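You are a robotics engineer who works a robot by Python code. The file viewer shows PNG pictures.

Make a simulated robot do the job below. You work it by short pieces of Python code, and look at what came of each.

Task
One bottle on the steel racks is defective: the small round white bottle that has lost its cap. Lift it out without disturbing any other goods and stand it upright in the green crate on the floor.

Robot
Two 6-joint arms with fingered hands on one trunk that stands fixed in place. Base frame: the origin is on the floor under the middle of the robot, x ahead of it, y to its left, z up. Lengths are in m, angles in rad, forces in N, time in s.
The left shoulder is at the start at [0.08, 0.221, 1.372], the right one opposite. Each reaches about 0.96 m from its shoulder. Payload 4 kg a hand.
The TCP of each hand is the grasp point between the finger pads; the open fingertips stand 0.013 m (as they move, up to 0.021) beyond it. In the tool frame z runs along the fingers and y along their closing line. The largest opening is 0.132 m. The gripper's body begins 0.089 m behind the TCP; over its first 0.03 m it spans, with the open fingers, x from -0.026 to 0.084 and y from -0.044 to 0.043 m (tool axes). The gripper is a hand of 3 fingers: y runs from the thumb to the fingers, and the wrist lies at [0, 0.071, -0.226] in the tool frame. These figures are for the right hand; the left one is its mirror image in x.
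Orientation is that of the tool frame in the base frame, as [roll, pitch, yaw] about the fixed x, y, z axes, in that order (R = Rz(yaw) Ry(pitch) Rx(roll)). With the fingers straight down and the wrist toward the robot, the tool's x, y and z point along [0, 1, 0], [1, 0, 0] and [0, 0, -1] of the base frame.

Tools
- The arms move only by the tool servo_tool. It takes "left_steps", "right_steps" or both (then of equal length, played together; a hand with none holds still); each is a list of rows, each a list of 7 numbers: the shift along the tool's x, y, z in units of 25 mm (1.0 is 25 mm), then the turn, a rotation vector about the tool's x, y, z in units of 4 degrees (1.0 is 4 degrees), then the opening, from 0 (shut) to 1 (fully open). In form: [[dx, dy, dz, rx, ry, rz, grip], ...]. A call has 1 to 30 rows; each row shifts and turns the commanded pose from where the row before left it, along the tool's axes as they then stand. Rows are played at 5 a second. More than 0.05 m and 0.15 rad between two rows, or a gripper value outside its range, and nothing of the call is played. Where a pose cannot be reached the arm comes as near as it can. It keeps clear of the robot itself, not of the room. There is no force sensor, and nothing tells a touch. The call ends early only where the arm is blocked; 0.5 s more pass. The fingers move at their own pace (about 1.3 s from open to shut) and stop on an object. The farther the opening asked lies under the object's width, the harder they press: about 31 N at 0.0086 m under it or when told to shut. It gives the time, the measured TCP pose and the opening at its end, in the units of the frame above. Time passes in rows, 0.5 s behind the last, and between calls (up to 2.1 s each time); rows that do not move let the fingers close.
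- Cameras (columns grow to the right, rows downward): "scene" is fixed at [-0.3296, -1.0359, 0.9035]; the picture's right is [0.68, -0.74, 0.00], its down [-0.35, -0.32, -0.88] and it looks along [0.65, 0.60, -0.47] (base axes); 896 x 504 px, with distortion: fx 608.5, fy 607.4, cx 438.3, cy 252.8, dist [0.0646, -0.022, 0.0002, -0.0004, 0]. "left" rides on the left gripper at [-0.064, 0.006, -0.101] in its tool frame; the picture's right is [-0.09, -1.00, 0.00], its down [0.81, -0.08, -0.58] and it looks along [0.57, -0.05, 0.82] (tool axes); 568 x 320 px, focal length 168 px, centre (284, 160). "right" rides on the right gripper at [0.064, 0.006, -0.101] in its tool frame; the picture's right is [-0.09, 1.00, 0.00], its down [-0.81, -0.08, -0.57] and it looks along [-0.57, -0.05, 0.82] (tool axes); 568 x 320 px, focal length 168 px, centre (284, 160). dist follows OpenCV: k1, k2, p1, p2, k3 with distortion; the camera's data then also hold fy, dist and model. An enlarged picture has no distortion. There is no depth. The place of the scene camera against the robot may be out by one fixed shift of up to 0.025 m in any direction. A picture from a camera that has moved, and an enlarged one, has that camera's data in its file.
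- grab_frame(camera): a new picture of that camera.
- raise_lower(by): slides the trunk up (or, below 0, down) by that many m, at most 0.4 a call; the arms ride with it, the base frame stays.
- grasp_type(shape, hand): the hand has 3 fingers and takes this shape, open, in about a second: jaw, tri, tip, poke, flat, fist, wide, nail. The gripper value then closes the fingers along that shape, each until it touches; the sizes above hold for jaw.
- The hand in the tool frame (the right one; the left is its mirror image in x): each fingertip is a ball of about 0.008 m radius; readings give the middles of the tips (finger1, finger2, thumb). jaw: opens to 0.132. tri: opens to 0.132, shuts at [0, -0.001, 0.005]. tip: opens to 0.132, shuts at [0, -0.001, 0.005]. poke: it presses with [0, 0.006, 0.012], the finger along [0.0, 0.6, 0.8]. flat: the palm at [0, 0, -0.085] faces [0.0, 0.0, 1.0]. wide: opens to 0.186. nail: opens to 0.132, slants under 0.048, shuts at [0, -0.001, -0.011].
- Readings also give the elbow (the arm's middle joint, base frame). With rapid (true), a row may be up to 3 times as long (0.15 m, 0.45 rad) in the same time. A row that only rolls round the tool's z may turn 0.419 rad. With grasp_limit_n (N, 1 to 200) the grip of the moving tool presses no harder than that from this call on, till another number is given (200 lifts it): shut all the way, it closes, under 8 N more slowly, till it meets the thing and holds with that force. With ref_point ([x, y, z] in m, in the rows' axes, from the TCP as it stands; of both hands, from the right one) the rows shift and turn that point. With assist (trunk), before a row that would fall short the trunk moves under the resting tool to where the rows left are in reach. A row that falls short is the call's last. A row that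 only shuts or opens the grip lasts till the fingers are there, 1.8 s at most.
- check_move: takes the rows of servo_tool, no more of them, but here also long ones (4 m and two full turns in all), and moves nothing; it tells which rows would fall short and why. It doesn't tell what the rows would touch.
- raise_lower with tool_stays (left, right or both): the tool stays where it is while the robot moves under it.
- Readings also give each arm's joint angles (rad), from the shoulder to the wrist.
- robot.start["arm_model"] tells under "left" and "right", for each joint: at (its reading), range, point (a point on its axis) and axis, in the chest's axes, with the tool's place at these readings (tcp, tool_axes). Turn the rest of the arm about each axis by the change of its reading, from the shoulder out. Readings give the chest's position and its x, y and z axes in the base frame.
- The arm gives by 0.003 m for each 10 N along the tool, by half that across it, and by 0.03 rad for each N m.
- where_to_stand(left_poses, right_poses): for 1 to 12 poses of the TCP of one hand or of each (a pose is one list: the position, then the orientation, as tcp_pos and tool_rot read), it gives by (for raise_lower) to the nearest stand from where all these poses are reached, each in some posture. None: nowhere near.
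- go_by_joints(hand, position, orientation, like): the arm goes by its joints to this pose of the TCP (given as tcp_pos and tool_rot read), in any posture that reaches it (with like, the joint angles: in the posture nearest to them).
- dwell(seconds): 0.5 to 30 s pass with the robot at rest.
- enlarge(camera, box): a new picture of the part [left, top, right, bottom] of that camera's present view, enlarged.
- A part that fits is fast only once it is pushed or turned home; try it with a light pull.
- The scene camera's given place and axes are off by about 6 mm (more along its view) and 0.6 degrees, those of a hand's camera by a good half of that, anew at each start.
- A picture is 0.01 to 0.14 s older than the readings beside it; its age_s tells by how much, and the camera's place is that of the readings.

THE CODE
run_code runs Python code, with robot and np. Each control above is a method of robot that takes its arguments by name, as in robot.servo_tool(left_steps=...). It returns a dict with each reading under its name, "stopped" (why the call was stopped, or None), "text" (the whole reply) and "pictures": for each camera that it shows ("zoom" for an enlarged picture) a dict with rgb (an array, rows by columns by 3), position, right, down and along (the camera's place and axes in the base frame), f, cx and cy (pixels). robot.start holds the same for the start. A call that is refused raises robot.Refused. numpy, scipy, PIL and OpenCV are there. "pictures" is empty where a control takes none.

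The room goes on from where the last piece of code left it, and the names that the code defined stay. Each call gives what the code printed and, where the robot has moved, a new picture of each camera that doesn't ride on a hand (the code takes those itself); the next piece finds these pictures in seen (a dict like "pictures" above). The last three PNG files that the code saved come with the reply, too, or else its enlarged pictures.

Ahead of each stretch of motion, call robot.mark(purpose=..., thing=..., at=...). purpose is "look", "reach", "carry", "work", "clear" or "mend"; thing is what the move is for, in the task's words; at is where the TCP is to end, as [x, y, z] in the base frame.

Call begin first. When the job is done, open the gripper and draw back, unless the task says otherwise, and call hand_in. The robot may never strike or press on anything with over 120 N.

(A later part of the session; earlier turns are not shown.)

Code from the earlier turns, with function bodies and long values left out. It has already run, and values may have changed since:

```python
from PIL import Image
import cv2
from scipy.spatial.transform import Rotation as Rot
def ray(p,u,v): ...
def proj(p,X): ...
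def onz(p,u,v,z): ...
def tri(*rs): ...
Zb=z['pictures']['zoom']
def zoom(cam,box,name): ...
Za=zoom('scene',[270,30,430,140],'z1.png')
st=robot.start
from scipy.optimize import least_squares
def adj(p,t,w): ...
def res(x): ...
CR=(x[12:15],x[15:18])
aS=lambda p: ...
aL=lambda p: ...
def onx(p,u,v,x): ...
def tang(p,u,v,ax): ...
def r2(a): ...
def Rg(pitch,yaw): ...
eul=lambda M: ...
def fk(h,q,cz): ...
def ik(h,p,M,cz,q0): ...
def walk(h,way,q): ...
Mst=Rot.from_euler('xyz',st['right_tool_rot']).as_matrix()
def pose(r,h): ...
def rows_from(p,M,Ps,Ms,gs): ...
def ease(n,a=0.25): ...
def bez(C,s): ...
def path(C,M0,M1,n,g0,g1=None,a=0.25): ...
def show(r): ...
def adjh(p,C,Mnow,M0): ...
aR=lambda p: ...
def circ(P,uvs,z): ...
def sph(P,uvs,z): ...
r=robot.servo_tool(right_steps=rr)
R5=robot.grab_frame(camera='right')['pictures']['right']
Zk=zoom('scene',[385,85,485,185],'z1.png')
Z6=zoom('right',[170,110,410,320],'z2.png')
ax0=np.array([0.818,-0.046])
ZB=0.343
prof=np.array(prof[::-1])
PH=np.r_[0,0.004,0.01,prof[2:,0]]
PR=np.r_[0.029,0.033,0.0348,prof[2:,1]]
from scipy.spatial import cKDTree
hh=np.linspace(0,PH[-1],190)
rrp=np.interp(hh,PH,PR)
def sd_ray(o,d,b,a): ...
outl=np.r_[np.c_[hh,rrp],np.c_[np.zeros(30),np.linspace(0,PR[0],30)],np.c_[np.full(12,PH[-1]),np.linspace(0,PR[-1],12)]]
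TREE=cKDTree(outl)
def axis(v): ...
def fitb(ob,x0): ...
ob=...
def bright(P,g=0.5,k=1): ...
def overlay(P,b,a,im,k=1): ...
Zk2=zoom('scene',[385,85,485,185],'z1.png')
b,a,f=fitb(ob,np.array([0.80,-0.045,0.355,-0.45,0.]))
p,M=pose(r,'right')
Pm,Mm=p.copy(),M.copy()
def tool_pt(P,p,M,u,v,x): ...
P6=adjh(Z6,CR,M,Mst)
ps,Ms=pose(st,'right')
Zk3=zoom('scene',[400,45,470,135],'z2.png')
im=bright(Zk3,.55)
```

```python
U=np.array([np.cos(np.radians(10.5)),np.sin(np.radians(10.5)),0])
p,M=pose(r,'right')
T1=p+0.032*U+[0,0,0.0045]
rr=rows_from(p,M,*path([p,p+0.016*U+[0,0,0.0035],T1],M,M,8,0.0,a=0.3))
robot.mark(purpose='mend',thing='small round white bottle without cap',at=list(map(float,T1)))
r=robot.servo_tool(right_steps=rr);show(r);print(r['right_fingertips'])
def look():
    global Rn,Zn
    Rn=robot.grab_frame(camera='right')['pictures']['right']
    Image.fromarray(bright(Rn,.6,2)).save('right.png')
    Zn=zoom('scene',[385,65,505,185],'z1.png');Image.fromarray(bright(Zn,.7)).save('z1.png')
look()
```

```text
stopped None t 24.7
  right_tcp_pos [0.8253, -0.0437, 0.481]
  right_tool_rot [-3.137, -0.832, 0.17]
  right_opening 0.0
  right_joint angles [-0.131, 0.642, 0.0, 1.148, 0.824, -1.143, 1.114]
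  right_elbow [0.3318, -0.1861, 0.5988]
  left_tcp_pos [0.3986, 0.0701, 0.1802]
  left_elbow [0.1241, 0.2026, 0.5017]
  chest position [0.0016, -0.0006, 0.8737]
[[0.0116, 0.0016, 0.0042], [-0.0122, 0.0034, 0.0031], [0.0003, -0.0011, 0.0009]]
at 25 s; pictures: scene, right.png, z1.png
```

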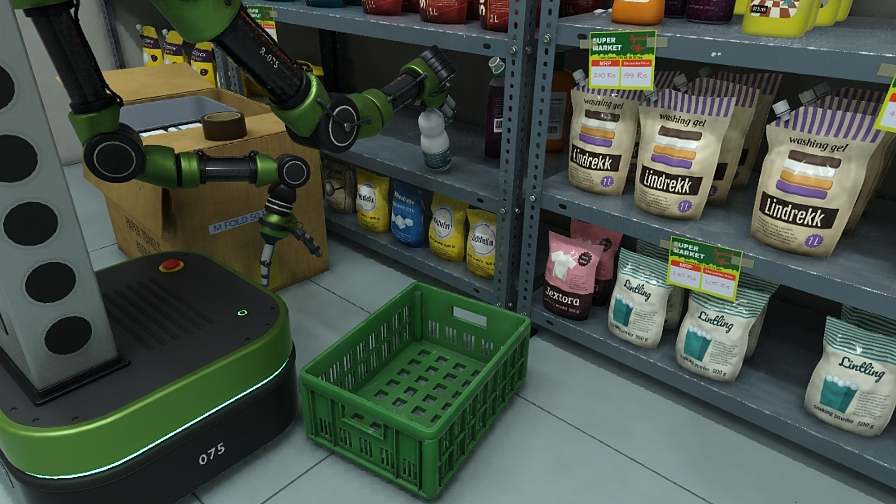

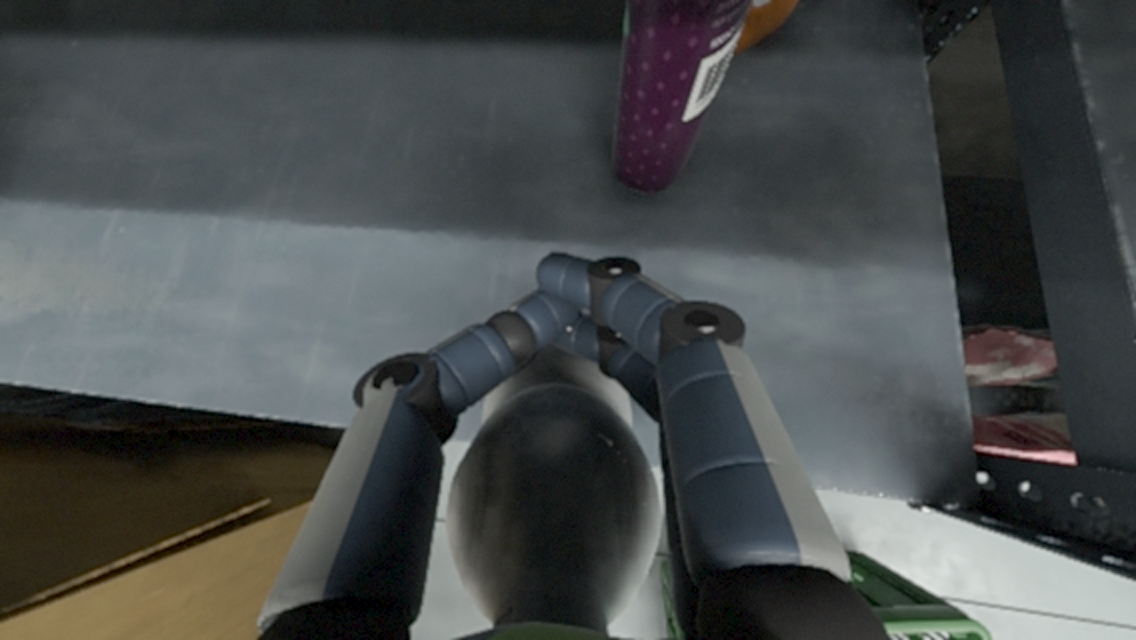

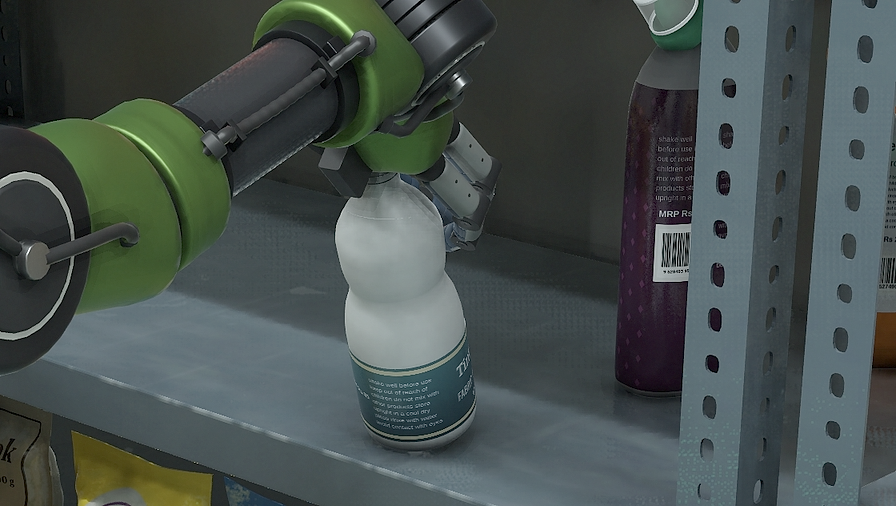

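```python
p,M=pose(r,'right')
Pn=adjh(Rn,CR,M,Mst)
ob=[(aS(Zn),[(335,240),(342,210),(340,266),(349,288),(345,315),(350,355),(362,412),(375,437),(415,450),(455,441),(476,405),(472,360),(462,308),(445,272),(444,235)]),
    (Pn,[(448/2,505/2),(660/2,505/2),(465/2,580/2),(640/2,580/2),(482/2,415/2),(631/2,410/2)])]
b,a,f=fitb(ob,np.array([0.808,-0.041,0.352,-0.3,-0.05]))
print(b,a,np.degrees(np.arccos(a[2])),np.round(f,4))
for h in (0,0.07,0.105,0.137,0.188):print(h,(b+a*h).round(4),(M.T@(b+a*h-p)).round(4))
Image.fromarray(overlay(aS(Zn),b,a,bright(Zn,.6))).save('z1.png')
Image.fromarray(overlay(Pn,b,a,bright(Rn,.5,2),2)).save('z2.png')
print(T1,p,np.degrees(Rot.from_matrix(Mm.T@M).as_rotvec()))
```

```text
[ 0.80763187 -0.03890445  0.35305648] [-0.30895664 -0.07909696  0.94778134] 18.597677573926845 [-0.0007 -0.0008  0.0004 -0.0005  0.     -0.0007  0.0001 -0.0006 -0.0007
  0.0012  0.0002 -0.0005  0.     -0.0007 -0.0004 -0.0005  0.0001  0.0009
  0.0011  0.0009 -0.0018]
0 [ 0.8076 -0.0389  0.3531] [-0.1058 -0.0074  0.0739]
0.07 [ 0.786  -0.0444  0.4194] [-0.0717 -0.0059  0.0128]
0.105 [ 0.7752 -0.0472  0.4526] [-0.0547 -0.0051 -0.0178]
0.137 [ 0.7653 -0.0497  0.4829] [-0.0391 -0.0044 -0.0457]
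0.188 [ 0.7495 -0.0538  0.5312] [-0.0143 -0.0033 -0.0903]
[ 0.82436416 -0.04336846  0.478     ] [ 0.8253 -0.0437  0.481 ] [ 0.24378616 -0.34392638  0.30747351]
at 25 s; pictures: z1.png, z2.png
```

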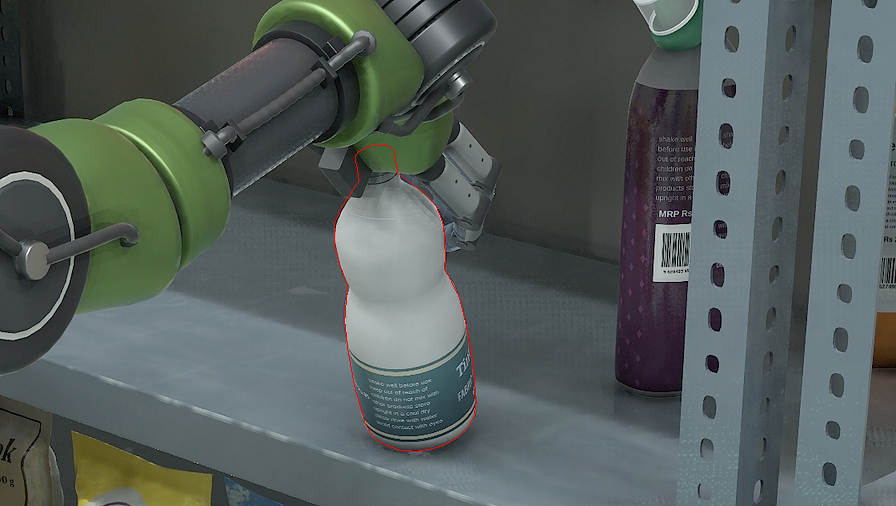

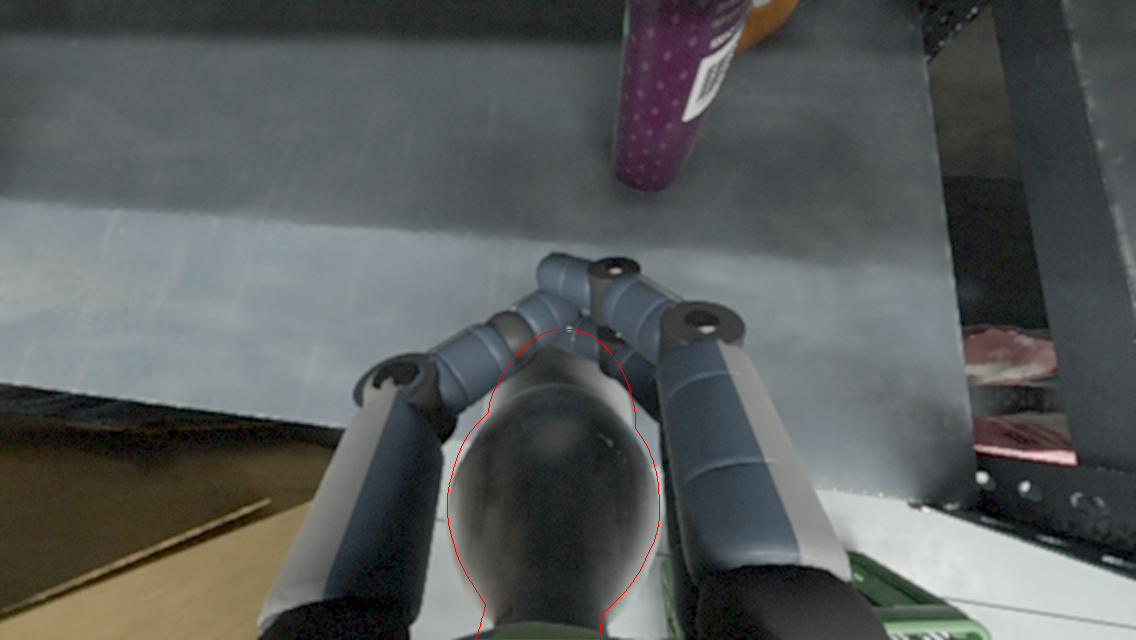

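```python
p,M=pose(r,'right')
cm=np.array([-0.022,-0.003,-0.092]);C0=p+M@cm
U2=np.array([np.cos(np.radians(13)),np.sin(np.radians(13)),0])
M2=Rg(23,10)
Cs,Ms_,gs=path([C0,C0+0.022*U2+[0,0,0.0065],C0+0.055*U2+[0,0,0.0055]],M,M2,13,0.0,a=0.25)
Ps=[c-N@cm for c,N in zip(Cs,Ms_)]
for P_,N in zip(Ps,Ms_):
    w=P_+N@np.array([0,0.071,-0.226]);c=P_+N@np.array([0.084,0,-0.12])
    print(P_.round(3),'wrist',w.round(3),round(np.hypot(w[0]-0.75,w[2]-0.66),3),'cam',c.round(3))
rr=rows_from(p,M,Ps,Ms_,gs)
c=robot.check_move(right_steps=rr);print(c['text'])
if 'every row is in reach' in c['text']:
    robot.mark(purpose='mend',thing='small round white bottle without cap',at=list(map(float,Ps[-1])))
    r=robot.servo_tool(right_steps=rr);show(r);print(r['right_fingertips']);look()
```

```text
[ 0.826 -0.043  0.482] wrist [ 0.673 -0.143  0.633] 0.081 cam [ 0.794 -0.05   0.624]
[ 0.83  -0.043  0.484] wrist [ 0.674 -0.143  0.632] 0.081 cam [ 0.795 -0.049  0.626]
[ 0.835 -0.042  0.487] wrist [ 0.676 -0.142  0.631] 0.08 cam [ 0.796 -0.049  0.628]
[ 0.842 -0.04   0.491] wrist [ 0.678 -0.141  0.629] 0.079 cam [ 0.799 -0.048  0.631]
[ 0.848 -0.039  0.495] wrist [ 0.68  -0.141  0.626] 0.078 cam [ 0.801 -0.047  0.633]
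[ 0.855 -0.037  0.499] wrist [ 0.682 -0.14   0.624] 0.077 cam [ 0.802 -0.047  0.635]
[ 0.862 -0.036  0.502] wrist [ 0.684 -0.139  0.621] 0.076 cam [ 0.804 -0.046  0.637]
[ 0.868 -0.034  0.506] wrist [ 0.687 -0.138  0.618] 0.076 cam [ 0.806 -0.045  0.638]
[ 0.874 -0.033  0.509] wrist [ 0.69  -0.138  0.614] 0.076 cam [ 0.808 -0.045  0.639]
[ 0.881 -0.031  0.512] wrist [ 0.693 -0.137  0.61 ] 0.076 cam [ 0.81  -0.044  0.64 ]
[ 0.885 -0.03   0.515] wrist [ 0.695 -0.136  0.607] 0.076 cam [ 0.812 -0.043  0.64 ]
[ 0.888 -0.03   0.516] wrist [ 0.696 -0.136  0.605] 0.077 cam [ 0.812 -0.043  0.641]
[ 0.889 -0.03   0.517] wrist [ 0.697 -0.136  0.605] 0.077 cam [ 0.813 -0.043  0.641]
every row is in reach
right fingertips at the last pose, as now bent (base frame): [[0.898, -0.031, 0.524], [0.888, -0.034, 0.502], [0.89, -0.029, 0.514]]
stopped None t 27.6
  right_tcp_pos [0.8895, -0.0299, 0.5165]
  right_tool_rot [3.137, -1.15, 0.174]
  right_opening 0.0
  right_joint angles [-0.14, 0.735, 0.0, 0.909, 1.073, -0.857, 0.672]
  right_elbow [0.3595, -0.1845, 0.6224]
  left_tcp_pos [0.3986, 0.0702, 0.1802]
  left_elbow [0.1218, 0.2017, 0.5024]
  chest position [0.0016, -0.0005, 0.8737]
[[0.0116, 0.0016, 0.0042], [-0.0122, 0.0034, 0.0031], [0.0003, -0.0011, 0.0009]]
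at 28 s; pictures: scene, right.png, z1.png
```

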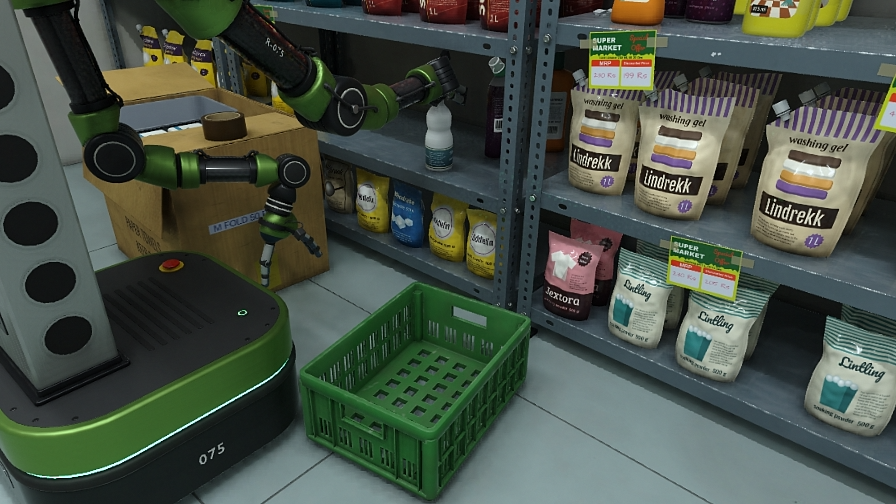

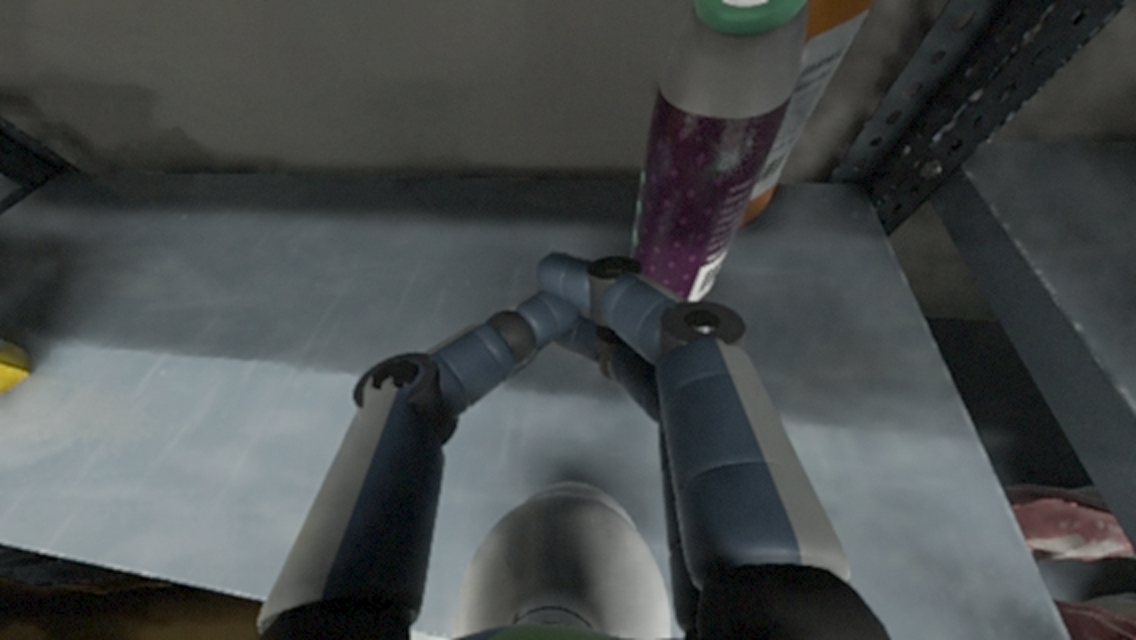

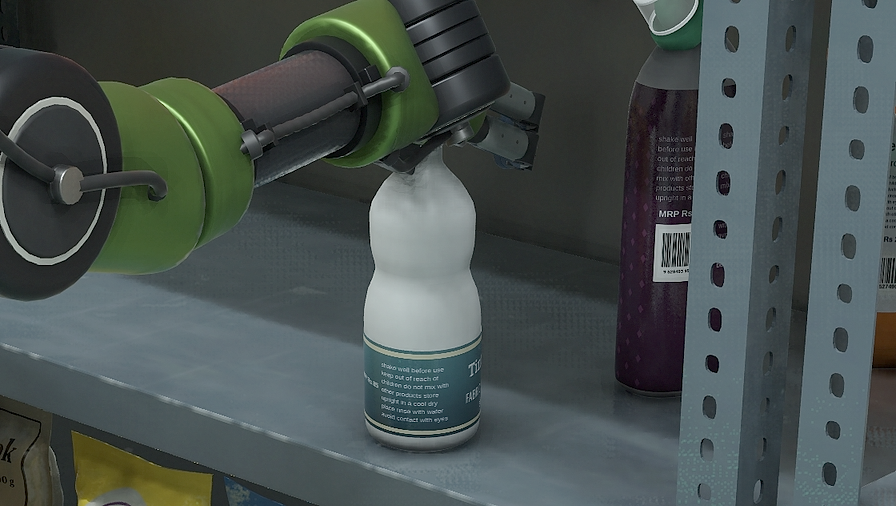

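```python
p,M=pose(r,'right')
Pn=adjh(Rn,CR,M,Mst)
ob=[(aS(Zn),[(370,215),(380,187),(371,245),(375,268),(366,300),(363,340),(364,400),(368,432),(420,452),(470,440),(481,410),(483,345),(481,305),(471,268),(476,220),(465,187)]),
    (Pn,[(459/2,620/2),(670/2,620/2),(478/2,545/2),(650/2,545/2),(570/2,482/2)])]
b,a,f=fitb(ob,np.array([0.809,-0.04,0.344,-0.02,-0.0]))
print(b,a,np.degrees(np.arccos(a[2])),np.round(f,4))
for h in (0,0.07,0.105,0.137,0.188):print(h,(b+a*h).round(4),(M.T@(b+a*h-p)).round(4))
Image.fromarray(overlay(aS(Zn),b,a,bright(Zn,.6))).save('z1.png')
Image.fromarray(overlay(Pn,b,a,bright(Rn,.5,2),2)).save('z2.png')
CC=np.array([0.398,-0.361,0]);cu=np.array([np.cos(np.radians(10.2)),np.sin(np.radians(10.2)),0]);cv=np.array([-cu[1],cu[0],0])
for pit in (8,12,15):
  for cz in (0.874,0.80,0.76):
    N=Rg(pit,10);off=N@np.array([0,0,0.044]);W=np.array([0.809,-0.04,0.448])
    D=CC+0.075*cu+0.025*cv
    print(pit,cz)
    way=[(p,M,0.874),(W+off,N,0.874),(W+off-0.16*U+[0,0,0.02],N,.874),(D+off+[0,0,0.32],N,.874),(D+off+[0,0,0.32-(0.874-cz)],N,cz),(D+off+[0,0,0.115],N,cz)]
    walk('right',way,np.array(r['right_joint angles']))
```

```text
[ 0.80498117 -0.04160329  0.34467134] [0.02149316 0.022313   0.99951997] 1.7753679678949534 [-0.0006  0.0002  0.0002 -0.0005  0.0004  0.0001  0.0003  0.0008 -0.0003
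  0.0002  0.0006  0.0003  0.0005  0.0001 -0.0006 -0.0006  0.0004  0.0007
 -0.0003 -0.0005  0.0008]
0 [ 0.805  -0.0416  0.3447] [-0.1917 -0.0031 -0.0077]
0.07 [ 0.8065 -0.04    0.4146] [-0.1271 -0.0042 -0.0346]
0.105 [ 0.8072 -0.0393  0.4496] [-0.0948 -0.0048 -0.0481]
0.137 [ 0.8079 -0.0385  0.4816] [-0.0653 -0.0053 -0.0605]
0.188 [ 0.809  -0.0374  0.5326] [-0.0182 -0.0062 -0.0801]
8 0.874
[ 0.852 -0.032  0.442] 0.874 q [-0.14  0.61  0.    0.73  1.67 -0.73 -0.14] err 0.0000 dq 0.10 elb [ 0.32 -0.19  0.59] wr [ 0.64 -0.14  0.47]
[ 0.695 -0.062  0.462] 0.874 q [-0.13  0.07  0.    1.58  1.33 -0.77  0.32] err 0.0000 dq 0.14 elb [ 0.15 -0.21  0.5 ] wr [ 0.49 -0.17  0.49]
[ 0.51  -0.316  0.314] 0.874 q [ 0.74 -0.12  0.    1.34  1.45 -1.58 -0.26] err 0.0000 dq 0.10 elb [ 0.07 -0.22  0.5 ] wr [ 0.3  -0.42  0.35]
[ 0.51  -0.316  0.314] 0.874 q [ 0.74 -0.12  0.    1.34  1.45 -1.58 -0.26] err 0.0000 dq 0.00 elb [ 0.07 -0.22  0.5 ] wr [ 0.3  -0.42  0.35]
[ 0.51  -0.316  0.109] 0.874 q [ 0.69  0.29  0.    0.21  1.49 -1.31 -0.9 ] err 0.0486 dq 0.32 elb [ 0.19 -0.31  0.53] wr [ 0.29 -0.4   0.21]
8 0.8
[ 0.852 -0.032  0.442] 0.874 q [-0.14  0.61  0.    0.73  1.67 -0.73 -0.14] err 0.0000 dq 0.10 elb [ 0.32 -0.19  0.59] wr [ 0.64 -0.14  0.47]
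[ 0.695 -0.062  0.462] 0.874 q [-0.13  0.07  0.    1.58  1.33 -0.77  0.32] err 0.0000 dq 0.14 elb [ 0.15 -0.21  0.5 ] wr [ 0.49 -0.17  0.49]
[ 0.51  -0.316  0.314] 0.874 q [ 0.74 -0.12  0.    1.34  1.45 -1.58 -0.26] err 0.0000 dq 0.10 elb [ 0.07 -0.22  0.5 ] wr [ 0.3  -0.42  0.35]
[ 0.51  -0.316  0.24 ] 0.8 q [ 0.74 -0.12  0.    1.34  1.45 -1.58 -0.26] err 0.0000 dq 0.00 elb [ 0.07 -0.22  0.42] wr [ 0.3  -0.42  0.27]
[ 0.51  -0.316  0.109] 0.8 q [ 0.74  0.33  0.    0.21  1.48 -1.49 -0.94] err 0.0031 dq 0.28 elb [ 0.2  -0.33  0.46] wr [ 0.3  -0.42  0.14]
8 0.76
[ 0.852 -0.032  0.442] 0.874 q [-0.14  0.61  0.    0.73  1.67 -0.73 -0.14] err 0.0000 dq 0.10 elb [ 0.32 -0.19  0.59] wr [ 0.64 -0.14  0.47]
[ 0.695 -0.062  0.462] 0.874 q [-0.13  0.07  0.    1.58  1.33 -0.77  0.32] err 0.0000 dq 0.14 elb [ 0.15 -0.21  0.5 ] wr [ 0.49 -0.17  0.49]
[ 0.51  -0.316  0.314] 0.874 q [ 0.74 -0.12  0.    1.34  1.45 -1.58 -0.26] err 0.0000 dq 0.10 elb [ 0.07 -0.22  0.5 ] wr [ 0.3  -0.42  0.35]
[ 0.51  -0.316  0.2  ] 0.76 q [ 0.74 -0.12  0.    1.34  1.45 -1.58 -0.26] err 0.0000 dq 0.00 elb [ 0.07 -0.22  0.38] wr [ 0.3  -0.42  0.23]
[ 0.51  -0.316  0.109] 0.76 q [ 0.74  0.07  0.    0.81  1.46 -1.54 -0.61] err 0.0000 dq 0.07 elb [ 0.13 -0.26  0.39] wr [ 0.3  -0.42  0.14]
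12 0.874
[ 0.851 -0.033  0.439] 0.874 q [-0.14  0.6   0.    0.78  1.54 -0.73  0.03] err 0.0000 dq 0.08 elb [ 0.32 -0.19  0.59] wr [ 0.65 -0.14  0.49]
[ 0.694 -0.062  0.459] 0.874 q [-0.13  0.08  0.    1.61  1.23 -0.8   0.46] err 0.0000 dq 0.13 elb [ 0.15 -0.21  0.5 ] wr [ 0.49 -0.17  0.51]
[ 0.51  -0.316  0.311] 0.874 q [ 0.73 -0.13  0.    1.39  1.4  -1.57 -0.18] err 0.0000 dq 0.10 elb [ 0.07 -0.21  0.5 ] wr [ 0.3  -0.42  0.36]
[ 0.51  -0.316  0.311] 0.874 q [ 0.73 -0.13  0.    1.39  1.4  -1.57 -0.18] err 0.0000 dq 0.00 elb [ 0.07 -0.21  0.5 ] wr [ 0.3  -0.42  0.36]
[ 0.51  -0.316  0.106] 0.874 q [ 0.69  0.3   0.    0.21  1.46 -1.29 -0.86] err 0.0417 dq 0.39 elb [ 0.19 -0.31  0.53] wr [ 0.3  -0.4   0.21]
12 0.8
[ 0.851 -0.033  0.439] 0.874 q [-0.14  0.6   0.    0.78  1.54 -0.73  0.03] err 0.0000 dq 0.08 elb [ 0.32 -0.19  0.59] wr [ 0.65 -0.14  0.49]
[ 0.694 -0.062  0.459] 0.874 q [-0.13  0.08  0.    1.61  1.23 -0.8   0.46] err 0.0000 dq 0.13 elb [ 0.15 -0.21  0.5 ] wr [ 0.49 -0.17  0.51]
[ 0.51  -0.316  0.311] 0.874 q [ 0.73 -0.13  0.    1.39  1.4  -1.57 -0.18] err 0.0000 dq 0.10 elb [ 0.07 -0.21  0.5 ] wr [ 0.3  -0.42  0.36]
[ 0.51  -0.316  0.237] 0.8 q [ 0.73 -0.13  0.    1.39  1.4  -1.57 -0.18] err 0.0000 dq 0.00 elb [ 0.07 -0.21  0.42] wr [ 0.3  -0.42  0.28]
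[ 0.51  -0.316  0.106] 0.8 q [ 0.73  0.21  0.    0.47  1.43 -1.48 -0.75] err 0.0000 dq 0.19 elb [ 0.17 -0.3   0.44] wr [ 0.3  -0.42  0.15]
12 0.76
[ 0.851 -0.033  0.439] 0.874 q [-0.14  0.6   0.    0.78  1.54 -0.73  0.03] err 0.0000 dq 0.08 elb [ 0.32 -0.19  0.59] wr [ 0.65 -0.14  0.49]
[ 0.694 -0.062  0.459] 0.874 q [-0.13  0.08  0.    1.61  1.23 -0.8   0.46] err 0.0000 dq 0.13 elb [ 0.15 -0.21  0.5 ] wr [ 0.49 -0.17  0.51]
[ 0.51  -0.316  0.311] 0.874 q [ 0.73 -0.13  0.    1.39  1.4  -1.57 -0.18] err 0.0000 dq 0.10 elb [ 0.07 -0.21  0.5 ] wr [ 0.3  -0.42  0.36]
[ 0.51  -0.316  0.197] 0.76 q [ 0.73 -0.13  0.    1.39  1.4  -1.57 -0.18] err 0.0000 dq 0.00 elb [ 0.07 -0.21  0.38] wr [ 0.3  -0.42  0.24]
[ 0.51  -0.316  0.106] 0.76 q [ 0.73  0.03  0.    0.9   1.41 -1.51 -0.5 ] err 0.0000 dq 0.06 elb [ 0.12 -0.25  0.39] wr [ 0.3  -0.42  0.15]
15 0.874
[ 0.851 -0.033  0.437] 0.874 q [-0.14  0.6   0.    0.81  1.45 -0.74  0.16] err 0.0000 dq 0.07 elb [ 0.32 -0.19  0.59] wr [ 0.65 -0.14  0.5 ]
[ 0.694 -0.062  0.457] 0.874 q [-0.13  0.09  0.    1.62  1.16 -0.83  0.56] err 0.0000 dq 0.12 elb [ 0.15 -0.21  0.5 ] wr [ 0.49 -0.17  0.52]
[ 0.509 -0.316  0.309] 0.874 q [ 0.73 -0.14  0.    1.43  1.37 -1.56 -0.11] err 0.0000 dq 0.10 elb [ 0.07 -0.21  0.5 ] wr [ 0.31 -0.42  0.37]
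[ 0.509 -0.316  0.309] 0.874 q [ 0.73 -0.14  0.    1.43  1.37 -1.56 -0.11] err 0.0000 dq 0.00 elb [ 0.07 -0.21  0.5 ] wr [ 0.31 -0.42  0.37]
[ 0.509 -0.316  0.104] 0.874 q [ 0.69  0.31  0.    0.21  1.44 -1.28 -0.82] err 0.0366 dq 0.32 elb [ 0.2  -0.32  0.53] wr [ 0.3  -0.4   0.21]
15 0.8
[ 0.851 -0.033  0.437] 0.874 q [-0.14  0.6   0.    0.81  1.45 -0.74  0.16] err 0.0000 dq 0.07 elb [ 0.32 -0.19  0.59] wr [ 0.65 -0.14  0.5 ]
[ 0.694 -0.062  0.457] 0.874 q [-0.13  0.09  0.    1.62  1.16 -0.83  0.56] err 0.0000 dq 0.12 elb [ 0.15 -0.21  0.5 ] wr [ 0.49 -0.17  0.52]
[ 0.509 -0.316  0.309] 0.874 q [ 0.73 -0.14  0.    1.43  1.37 -1.56 -0.11] err 0.0000 dq 0.10 elb [ 0.07 -0.21  0.5 ] wr [ 0.31 -0.42  0.37]
[ 0.509 -0.316  0.235] 0.8 q [ 0.73 -0.14  0.    1.43  1.37 -1.56 -0.11] err 0.0000 dq 0.00 elb [ 0.07 -0.21  0.42] wr [ 0.31 -0.42  0.29]
[ 0.509 -0.316  0.104] 0.8 q [ 0.73  0.15  0.    0.61  1.4  -1.46 -0.63] err 0.0000 dq 0.14 elb [ 0.15 -0.28  0.44] wr [ 0.31 -0.42  0.16]
15 0.76
[ 0.851 -0.033  0.437] 0.874 q [-0.14  0.6   0.    0.81  1.45 -0.74  0.16] err 0.0000 dq 0.07 elb [ 0.32 -0.19  0.59] wr [ 0.65 -0.14  0.5 ]
[ 0.694 -0.062  0.457] 0.874 q [-0.13  0.09  0.    1.62  1.16 -0.83  0.56] err 0.0000 dq 0.12 elb [ 0.15 -0.21  0.5 ] wr [ 0.49 -0.17  0.52]
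[ 0.509 -0.316  0.309] 0.874 q [ 0.73 -0.14  0.    1.43  1.37 -1.56 -0.11] err 0.0000 dq 0.10 elb [ 0.07 -0.21  0.5 ] wr [ 0.31 -0.42  0.37]
[ 0.509 -0.316  0.195] 0.76 q [ 0.73 -0.14  0.    1.43  1.37 -1.56 -0.11] err 0.0000 dq 0.00 elb [ 0.07 -0.21  0.38] wr [ 0.31 -0.42  0.25]
[ 0.509 -0.316  0.104] 0.76 q [ 0.73  0.01  0.    0.96  1.38 -1.5  -0.42] err 0.0000 dq 0.06 elb [ 0.11 -0.25  0.39] wr [ 0.31 -0.42  0.16]
at 28 s; pictures: z1.png, z2.png
```

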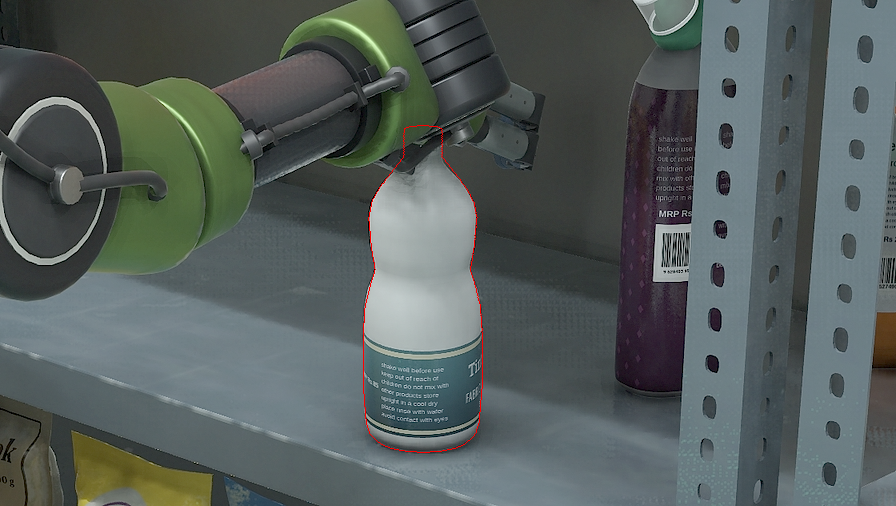

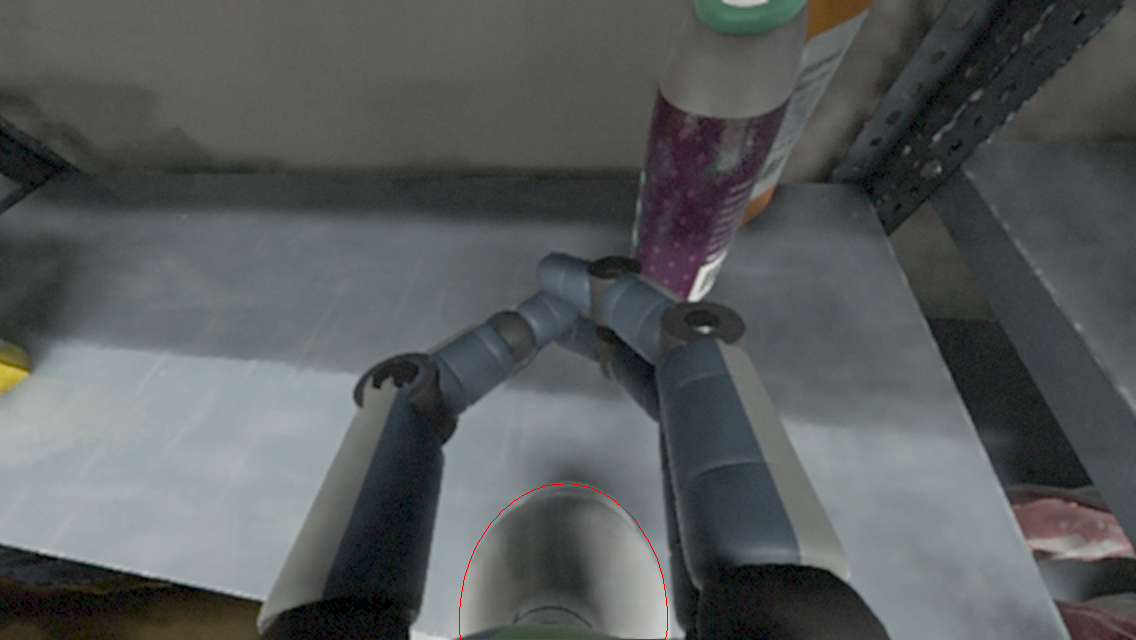

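```python
p,M=pose(r,'right')
kp=np.array([0,-0.003,-0.043]);K0=p+M@kp;MG2=Rg(11,10)
W=np.array([0.807,-0.0395,0.449])
Ks,Ms_,_=path([K0,K0-0.04*U+[0,0,0.003],[0.800,-0.041,0.535],[0.803,-0.040,0.50],W],M,MG2,14,1.0,a=0.4)
Ps=[k-N@kp for k,N in zip(Ks,Ms_)]
bb=np.array([0.807,-0.0395,0.343])
for P_,N in zip(Ps,Ms_):
    cl=[]
    for t in [(-0.026,0,-0.089),(0,0,-0.085),(0.026,0,-0.088),(0.05,0,-0.089),(0.084,0,-0.089)]:
        X=P_+N@np.array(t)-bb;cl.append(TREE.query([X[2],np.hypot(X[0],X[1])])[0])
    print(P_.round(3),np.round(cl,3))
rr=rows_from(p,M,Ps,Ms_,[1.0]*len(Ps))
c=robot.check_move(right_steps=rr);print(c['text'])
if 'every row is in reach' in c['text']:
    robot.mark(purpose='mend',thing='small round white bottle without cap',at=list(map(float,Ps[-1])))
    r=robot.servo_tool(right_steps=rr);show(r);print(r['right_fingertips']);look()
```

```text
[ 0.888 -0.03   0.517] [0.    0.02  0.045 0.068 0.101]
[ 0.885 -0.031  0.517] [0.004 0.02  0.045 0.068 0.101]
[ 0.878 -0.032  0.518] [0.01  0.02  0.045 0.068 0.1  ]
[ 0.87  -0.033  0.519] [0.019 0.02  0.045 0.067 0.099]
[ 0.859 -0.035  0.518] [0.029 0.024 0.043 0.065 0.097]
[ 0.849 -0.036  0.51 ] [0.031 0.028 0.039 0.057 0.087]
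[ 0.846 -0.036  0.497] [0.026 0.029 0.032 0.045 0.073]
[ 0.845 -0.036  0.484] [0.023 0.021 0.028 0.034 0.059]
[ 0.846 -0.036  0.471] [0.022 0.013 0.024 0.025 0.045]
[ 0.847 -0.035  0.46 ] [0.023 0.01  0.016 0.024 0.035]
[ 0.848 -0.035  0.451] [0.021 0.011 0.011 0.021 0.027]
[ 0.849 -0.035  0.446] [0.018 0.011 0.009 0.017 0.023]
[ 0.849 -0.035  0.442] [0.017 0.011 0.008 0.015 0.021]
[ 0.849 -0.035  0.441] [0.017 0.011 0.008 0.014 0.02 ]
every row is in reach
right fingertips at the last pose, as now bent (base frame): [[0.857, -0.036, 0.449], [0.853, -0.039, 0.425], [0.852, -0.034, 0.438]]
stopped stopped in row 10 (right hand): the arm was blocked; the commanded pose is now the measured one t 29.9
  right_tcp_pos [0.8571, -0.0327, 0.5226]
  right_tool_rot [3.013, -1.25, 0.321]
  right_opening 0.132
  right_joint angles [-0.134, 0.588, 0.0, 1.131, 1.08, -0.878, 0.618]
  right_elbow [0.3182, -0.1899, 0.5824]
  left_tcp_pos [0.3991, 0.0711, 0.1795]
  left_elbow [0.1229, 0.2026, 0.5004]
  chest position [0.0029, -0.0002, 0.8736]
[[0.0117, 0.0746, 0.0042], [-0.0115, 0.0741, 0.0048], [-0.0001, -0.0742, 0.004]]
at 30 s; pictures: scene, right.png, z1.png
```

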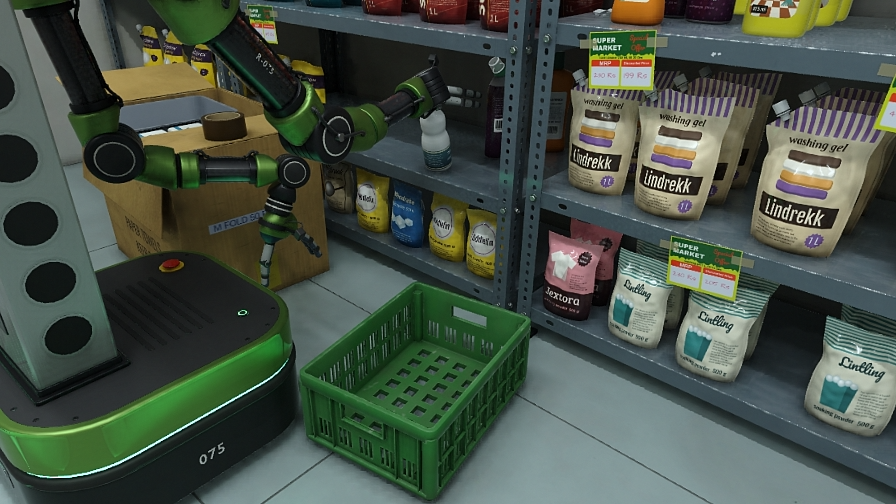

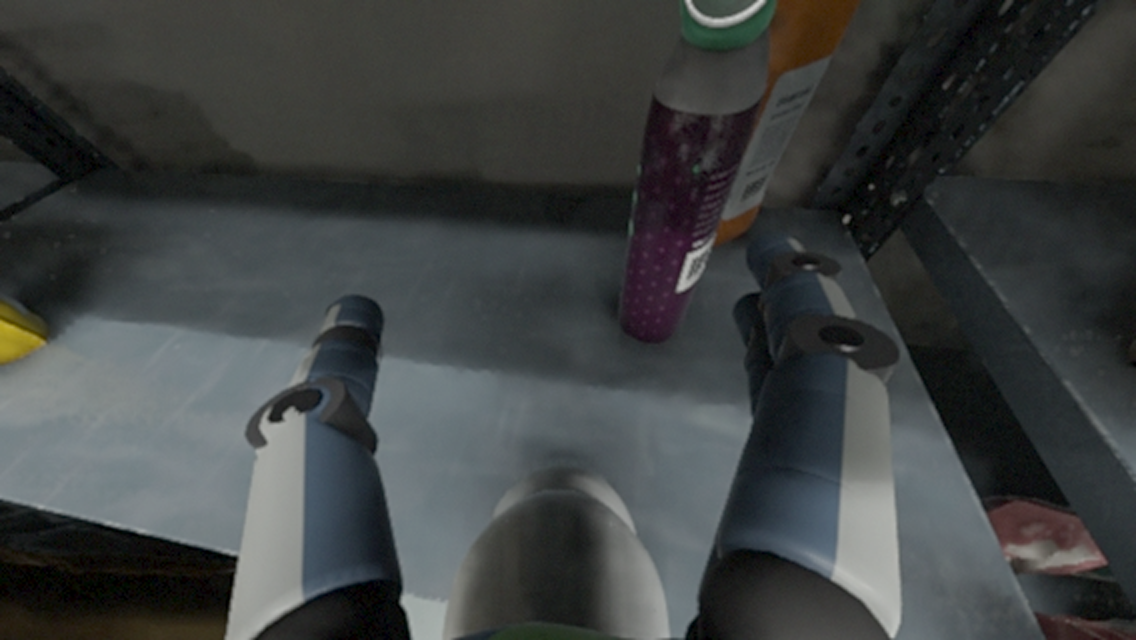

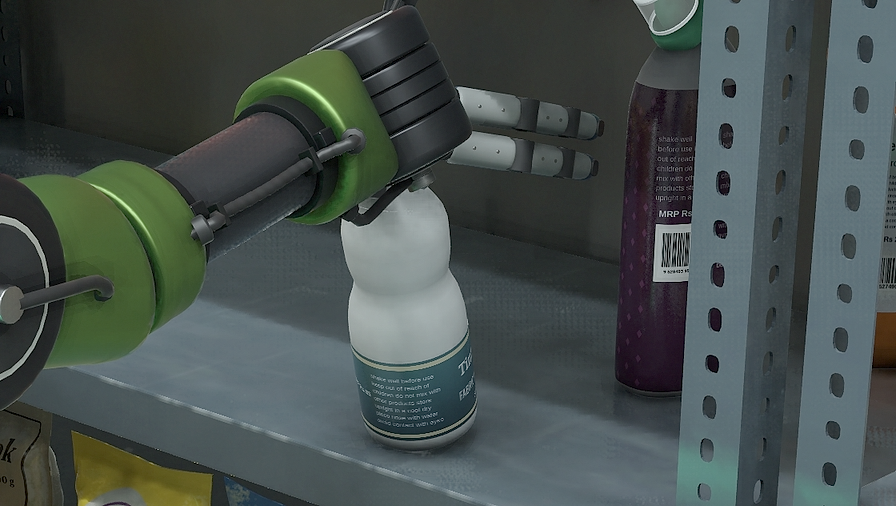

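```python
print(r['text'])
p,M=pose(r,'right')
Pn=adjh(Rn,CR,M,Mst)
ob=[(aS(Zn),[(342,235),(346,262),(353,286),(348,315),(352,355),(361,410),(372,435),(415,450),(457,441),(478,405),(474,360),(465,305),(449,267),(450,230),(438,195)]),
    (Pn,[(445/2,620/2),(667/2,620/2),(466/2,550/2),(645/2,550/2),(560/2,468/2),(497/2,508/2),(628/2,512/2)])]
b,a,f=fitb(ob,np.array([0.807,-0.04,0.35,-0.2,-0.04]))
print(b,a,np.degrees(np.arccos(a[2])),np.round(f,4))
for h in (0,0.07,0.105,0.137,0.188):print(h,(b+a*h).round(4),(M.T@(b+a*h-p)).round(4))
Image.fromarray(overlay(aS(Zn),b,a,bright(Zn,.6))).save('z1.png')
Image.fromarray(overlay(Pn,b,a,bright(Rn,.5,2),2)).save('z2.png')
print(M.round(3), np.degrees(np.arcsin(-M[2,2])), np.degrees(Rot.from_matrix(Rg(18,10).T@M).as_rotvec()))
Zq=zoom('scene',[380,30,500,140],'z3.png');Image.fromarray(bright(Zq,.55)).save('z3.png')
```

```text
time: 29.9
left_tcp_pos: [0.3991, 0.0711, 0.1795]
left_tool_rot: [2.97, 0.001, 1.569]
left_opening: 0.1318
left_shape: jaw
left_fingertips: [[-0.0117, 0.0741, 0.0049], [0.0124, 0.0739, 0.0051], [-0.0003, -0.0748, 0.0041]]
left_joint angles: [-0.407, 0.023, 0.0, 1.408, 0.211, -1.913, 0.428]
left_elbow: [0.1229, 0.2026, 0.5004]
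right_tcp_pos: [0.8571, -0.0327, 0.5226]
right_tool_rot: [3.013, -1.25, 0.321]
right_opening: 0.132
right_shape: jaw
right_fingertips: [[0.0117, 0.0746, 0.0042], [-0.0115, 0.0741, 0.0048], [-0.0001, -0.0742, 0.004]]
right_joint angles: [-0.134, 0.588, 0.0, 1.131, 1.08, -0.878, 0.618]
right_elbow: [0.3182, -0.1899, 0.5824]
right joints allow a turn about the tool's z of: [1.222, -4.538]
trunk travel left (down, up): [-0.128, 0.712]
chest position: [0.0029, -0.0002, 0.8736]
chest axes: [[1.0, 0.0003, -0.002], [-0.0003, 1.0, -0.0001], [0.002, 0.0001, 1.0]]
stopped in row 10 (right hand): the arm was blocked; the commanded pose is now the measured one
[ 0.80775408 -0.0392059   0.35071335] [-0.23217467 -0.03707896  0.97196711] 13.598510067206133 [-0.0014  0.0003 -0.0007  0.0002 -0.0003  0.0008 -0.     -0.0009  0.0009
  0.0007  0.      0.0002  0.0001  0.0006  0.0004  0.0009  0.0007  0.0001
 -0.0017 -0.0003 -0.0004 -0.002 ]
0 [ 0.8078 -0.0392  0.3507] [-0.1785 -0.0103  0.0065]
0.07 [ 0.7915 -0.0418  0.4188] [-0.1191 -0.0082 -0.0304]
0.105 [ 0.7834 -0.0431  0.4528] [-0.0894 -0.0072 -0.0488]
0.137 [ 0.7759 -0.0443  0.4839] [-0.0622 -0.0062 -0.0657]
0.188 [ 0.7641 -0.0462  0.5334] [-0.0189 -0.0047 -0.0926]
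[[ 0.299  0.197  0.934]
 [ 0.099 -0.979  0.175]
 [ 0.949  0.04  -0.313]] 18.22315804338914 [ 0.60607214 -0.21031937 -2.63659028]
at 30 s; pictures: z1.png, z2.png, z3.png
```

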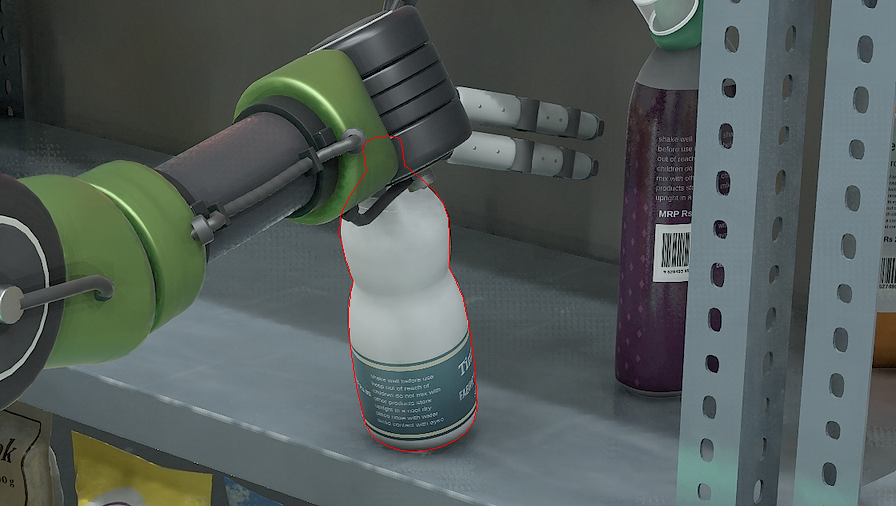

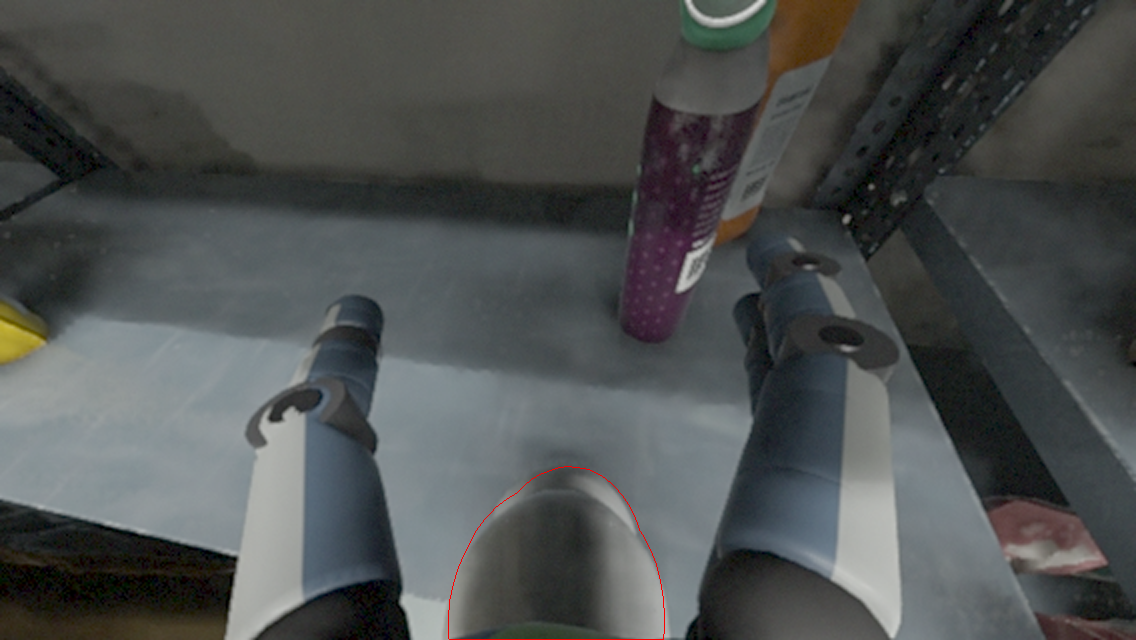

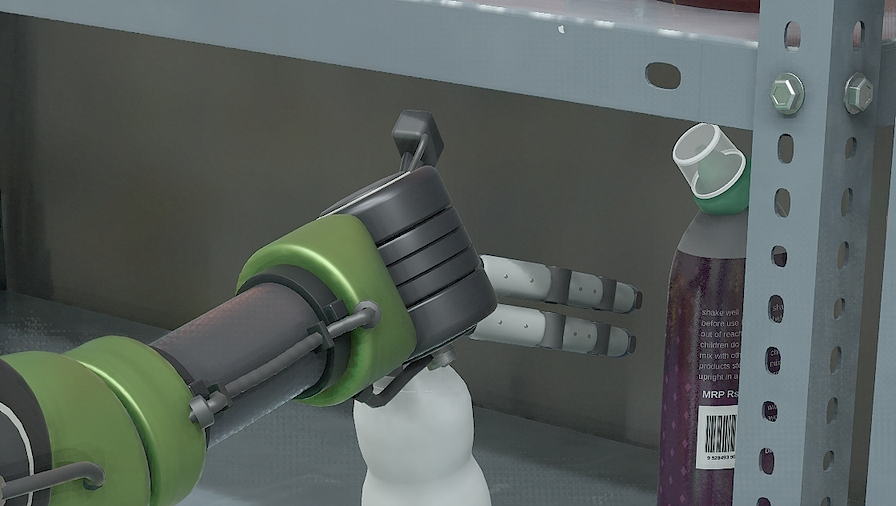

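```python
def ony(P,u,v,y):
    o,d=ray(P,u,v);return o+d*(y-o[1])/d[1]
print('camera top',ony(aS(Zq),412,112,-0.048).round(3),'lip bottom',onx(aS(Zq),412,70,0.755).round(3),onx(aS(Zq),600,104,0.755).round(3))
p,M=pose(r,'right')
cm=np.array([-0.02,-0.004,-0.093]);C0=p+M@cm
Ua=np.array([np.cos(np.radians(9)),np.sin(np.radians(9)),0]);M3=Rg(18,10)
Cs,Ms_,gs=path([C0,C0+0.03*Ua+[0,0,0.003],C0+0.041*Ua+[0,0,0.001],C0+0.041*Ua+[0,0,0.016]],M,M3,11,1.0,a=0.25)
Ps=[c-N@cm for c,N in zip(Cs,Ms_)]
print(np.round(np.array(Cs)-C0,4))
rr=rows_from(p,M,Ps,Ms_,gs)
robot.mark(purpose='mend',thing='small round white bottle without cap',at=list(map(float,Ps[-1])))
r=robot.servo_tool(right_steps=rr);show(r);print(Ps[-1]);look()
Zq=zoom('scene',[380,30,500,140],'z3.png');Image.fromarray(bright(Zq,.55)).save('z3.png')
```

```text
camera top [ 0.773 -0.048  0.637] lip bottom [ 0.755 -0.064  0.661] [ 0.755 -0.184  0.659]
[[0.0011 0.0002 0.0001]
 [0.0042 0.0007 0.0004]
 [0.0096 0.0015 0.0009]
 [0.0154 0.0024 0.0014]
 [0.0212 0.0034 0.0019]
 [0.0271 0.0043 0.0026]
 [0.0328 0.0052 0.0039]
 [0.0378 0.006  0.0069]
 [0.0401 0.0064 0.0117]
 [0.0405 0.0064 0.0149]
 [0.0405 0.0064 0.016 ]]
stopped None t 32.6
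  right_tcp_pos [0.8935, -0.0273, 0.5375]
  right_tool_rot [-3.124, -1.32, 0.163]
  right_opening 0.132
  right_joint angles [-0.136, 0.705, 0.0, 0.923, 1.244, -0.794, 0.438]
  right_elbow [0.349, -0.1826, 0.6157]
  left_tcp_pos [0.3999, 0.0709, 0.1799]
  left_elbow [0.1229, 0.2005, 0.5018]
  chest position [0.0027, -0.0007, 0.8759]
[ 0.89788782 -0.02816429  0.53882397]
at 33 s; pictures: scene, right.png, z1.png, z3.png
```

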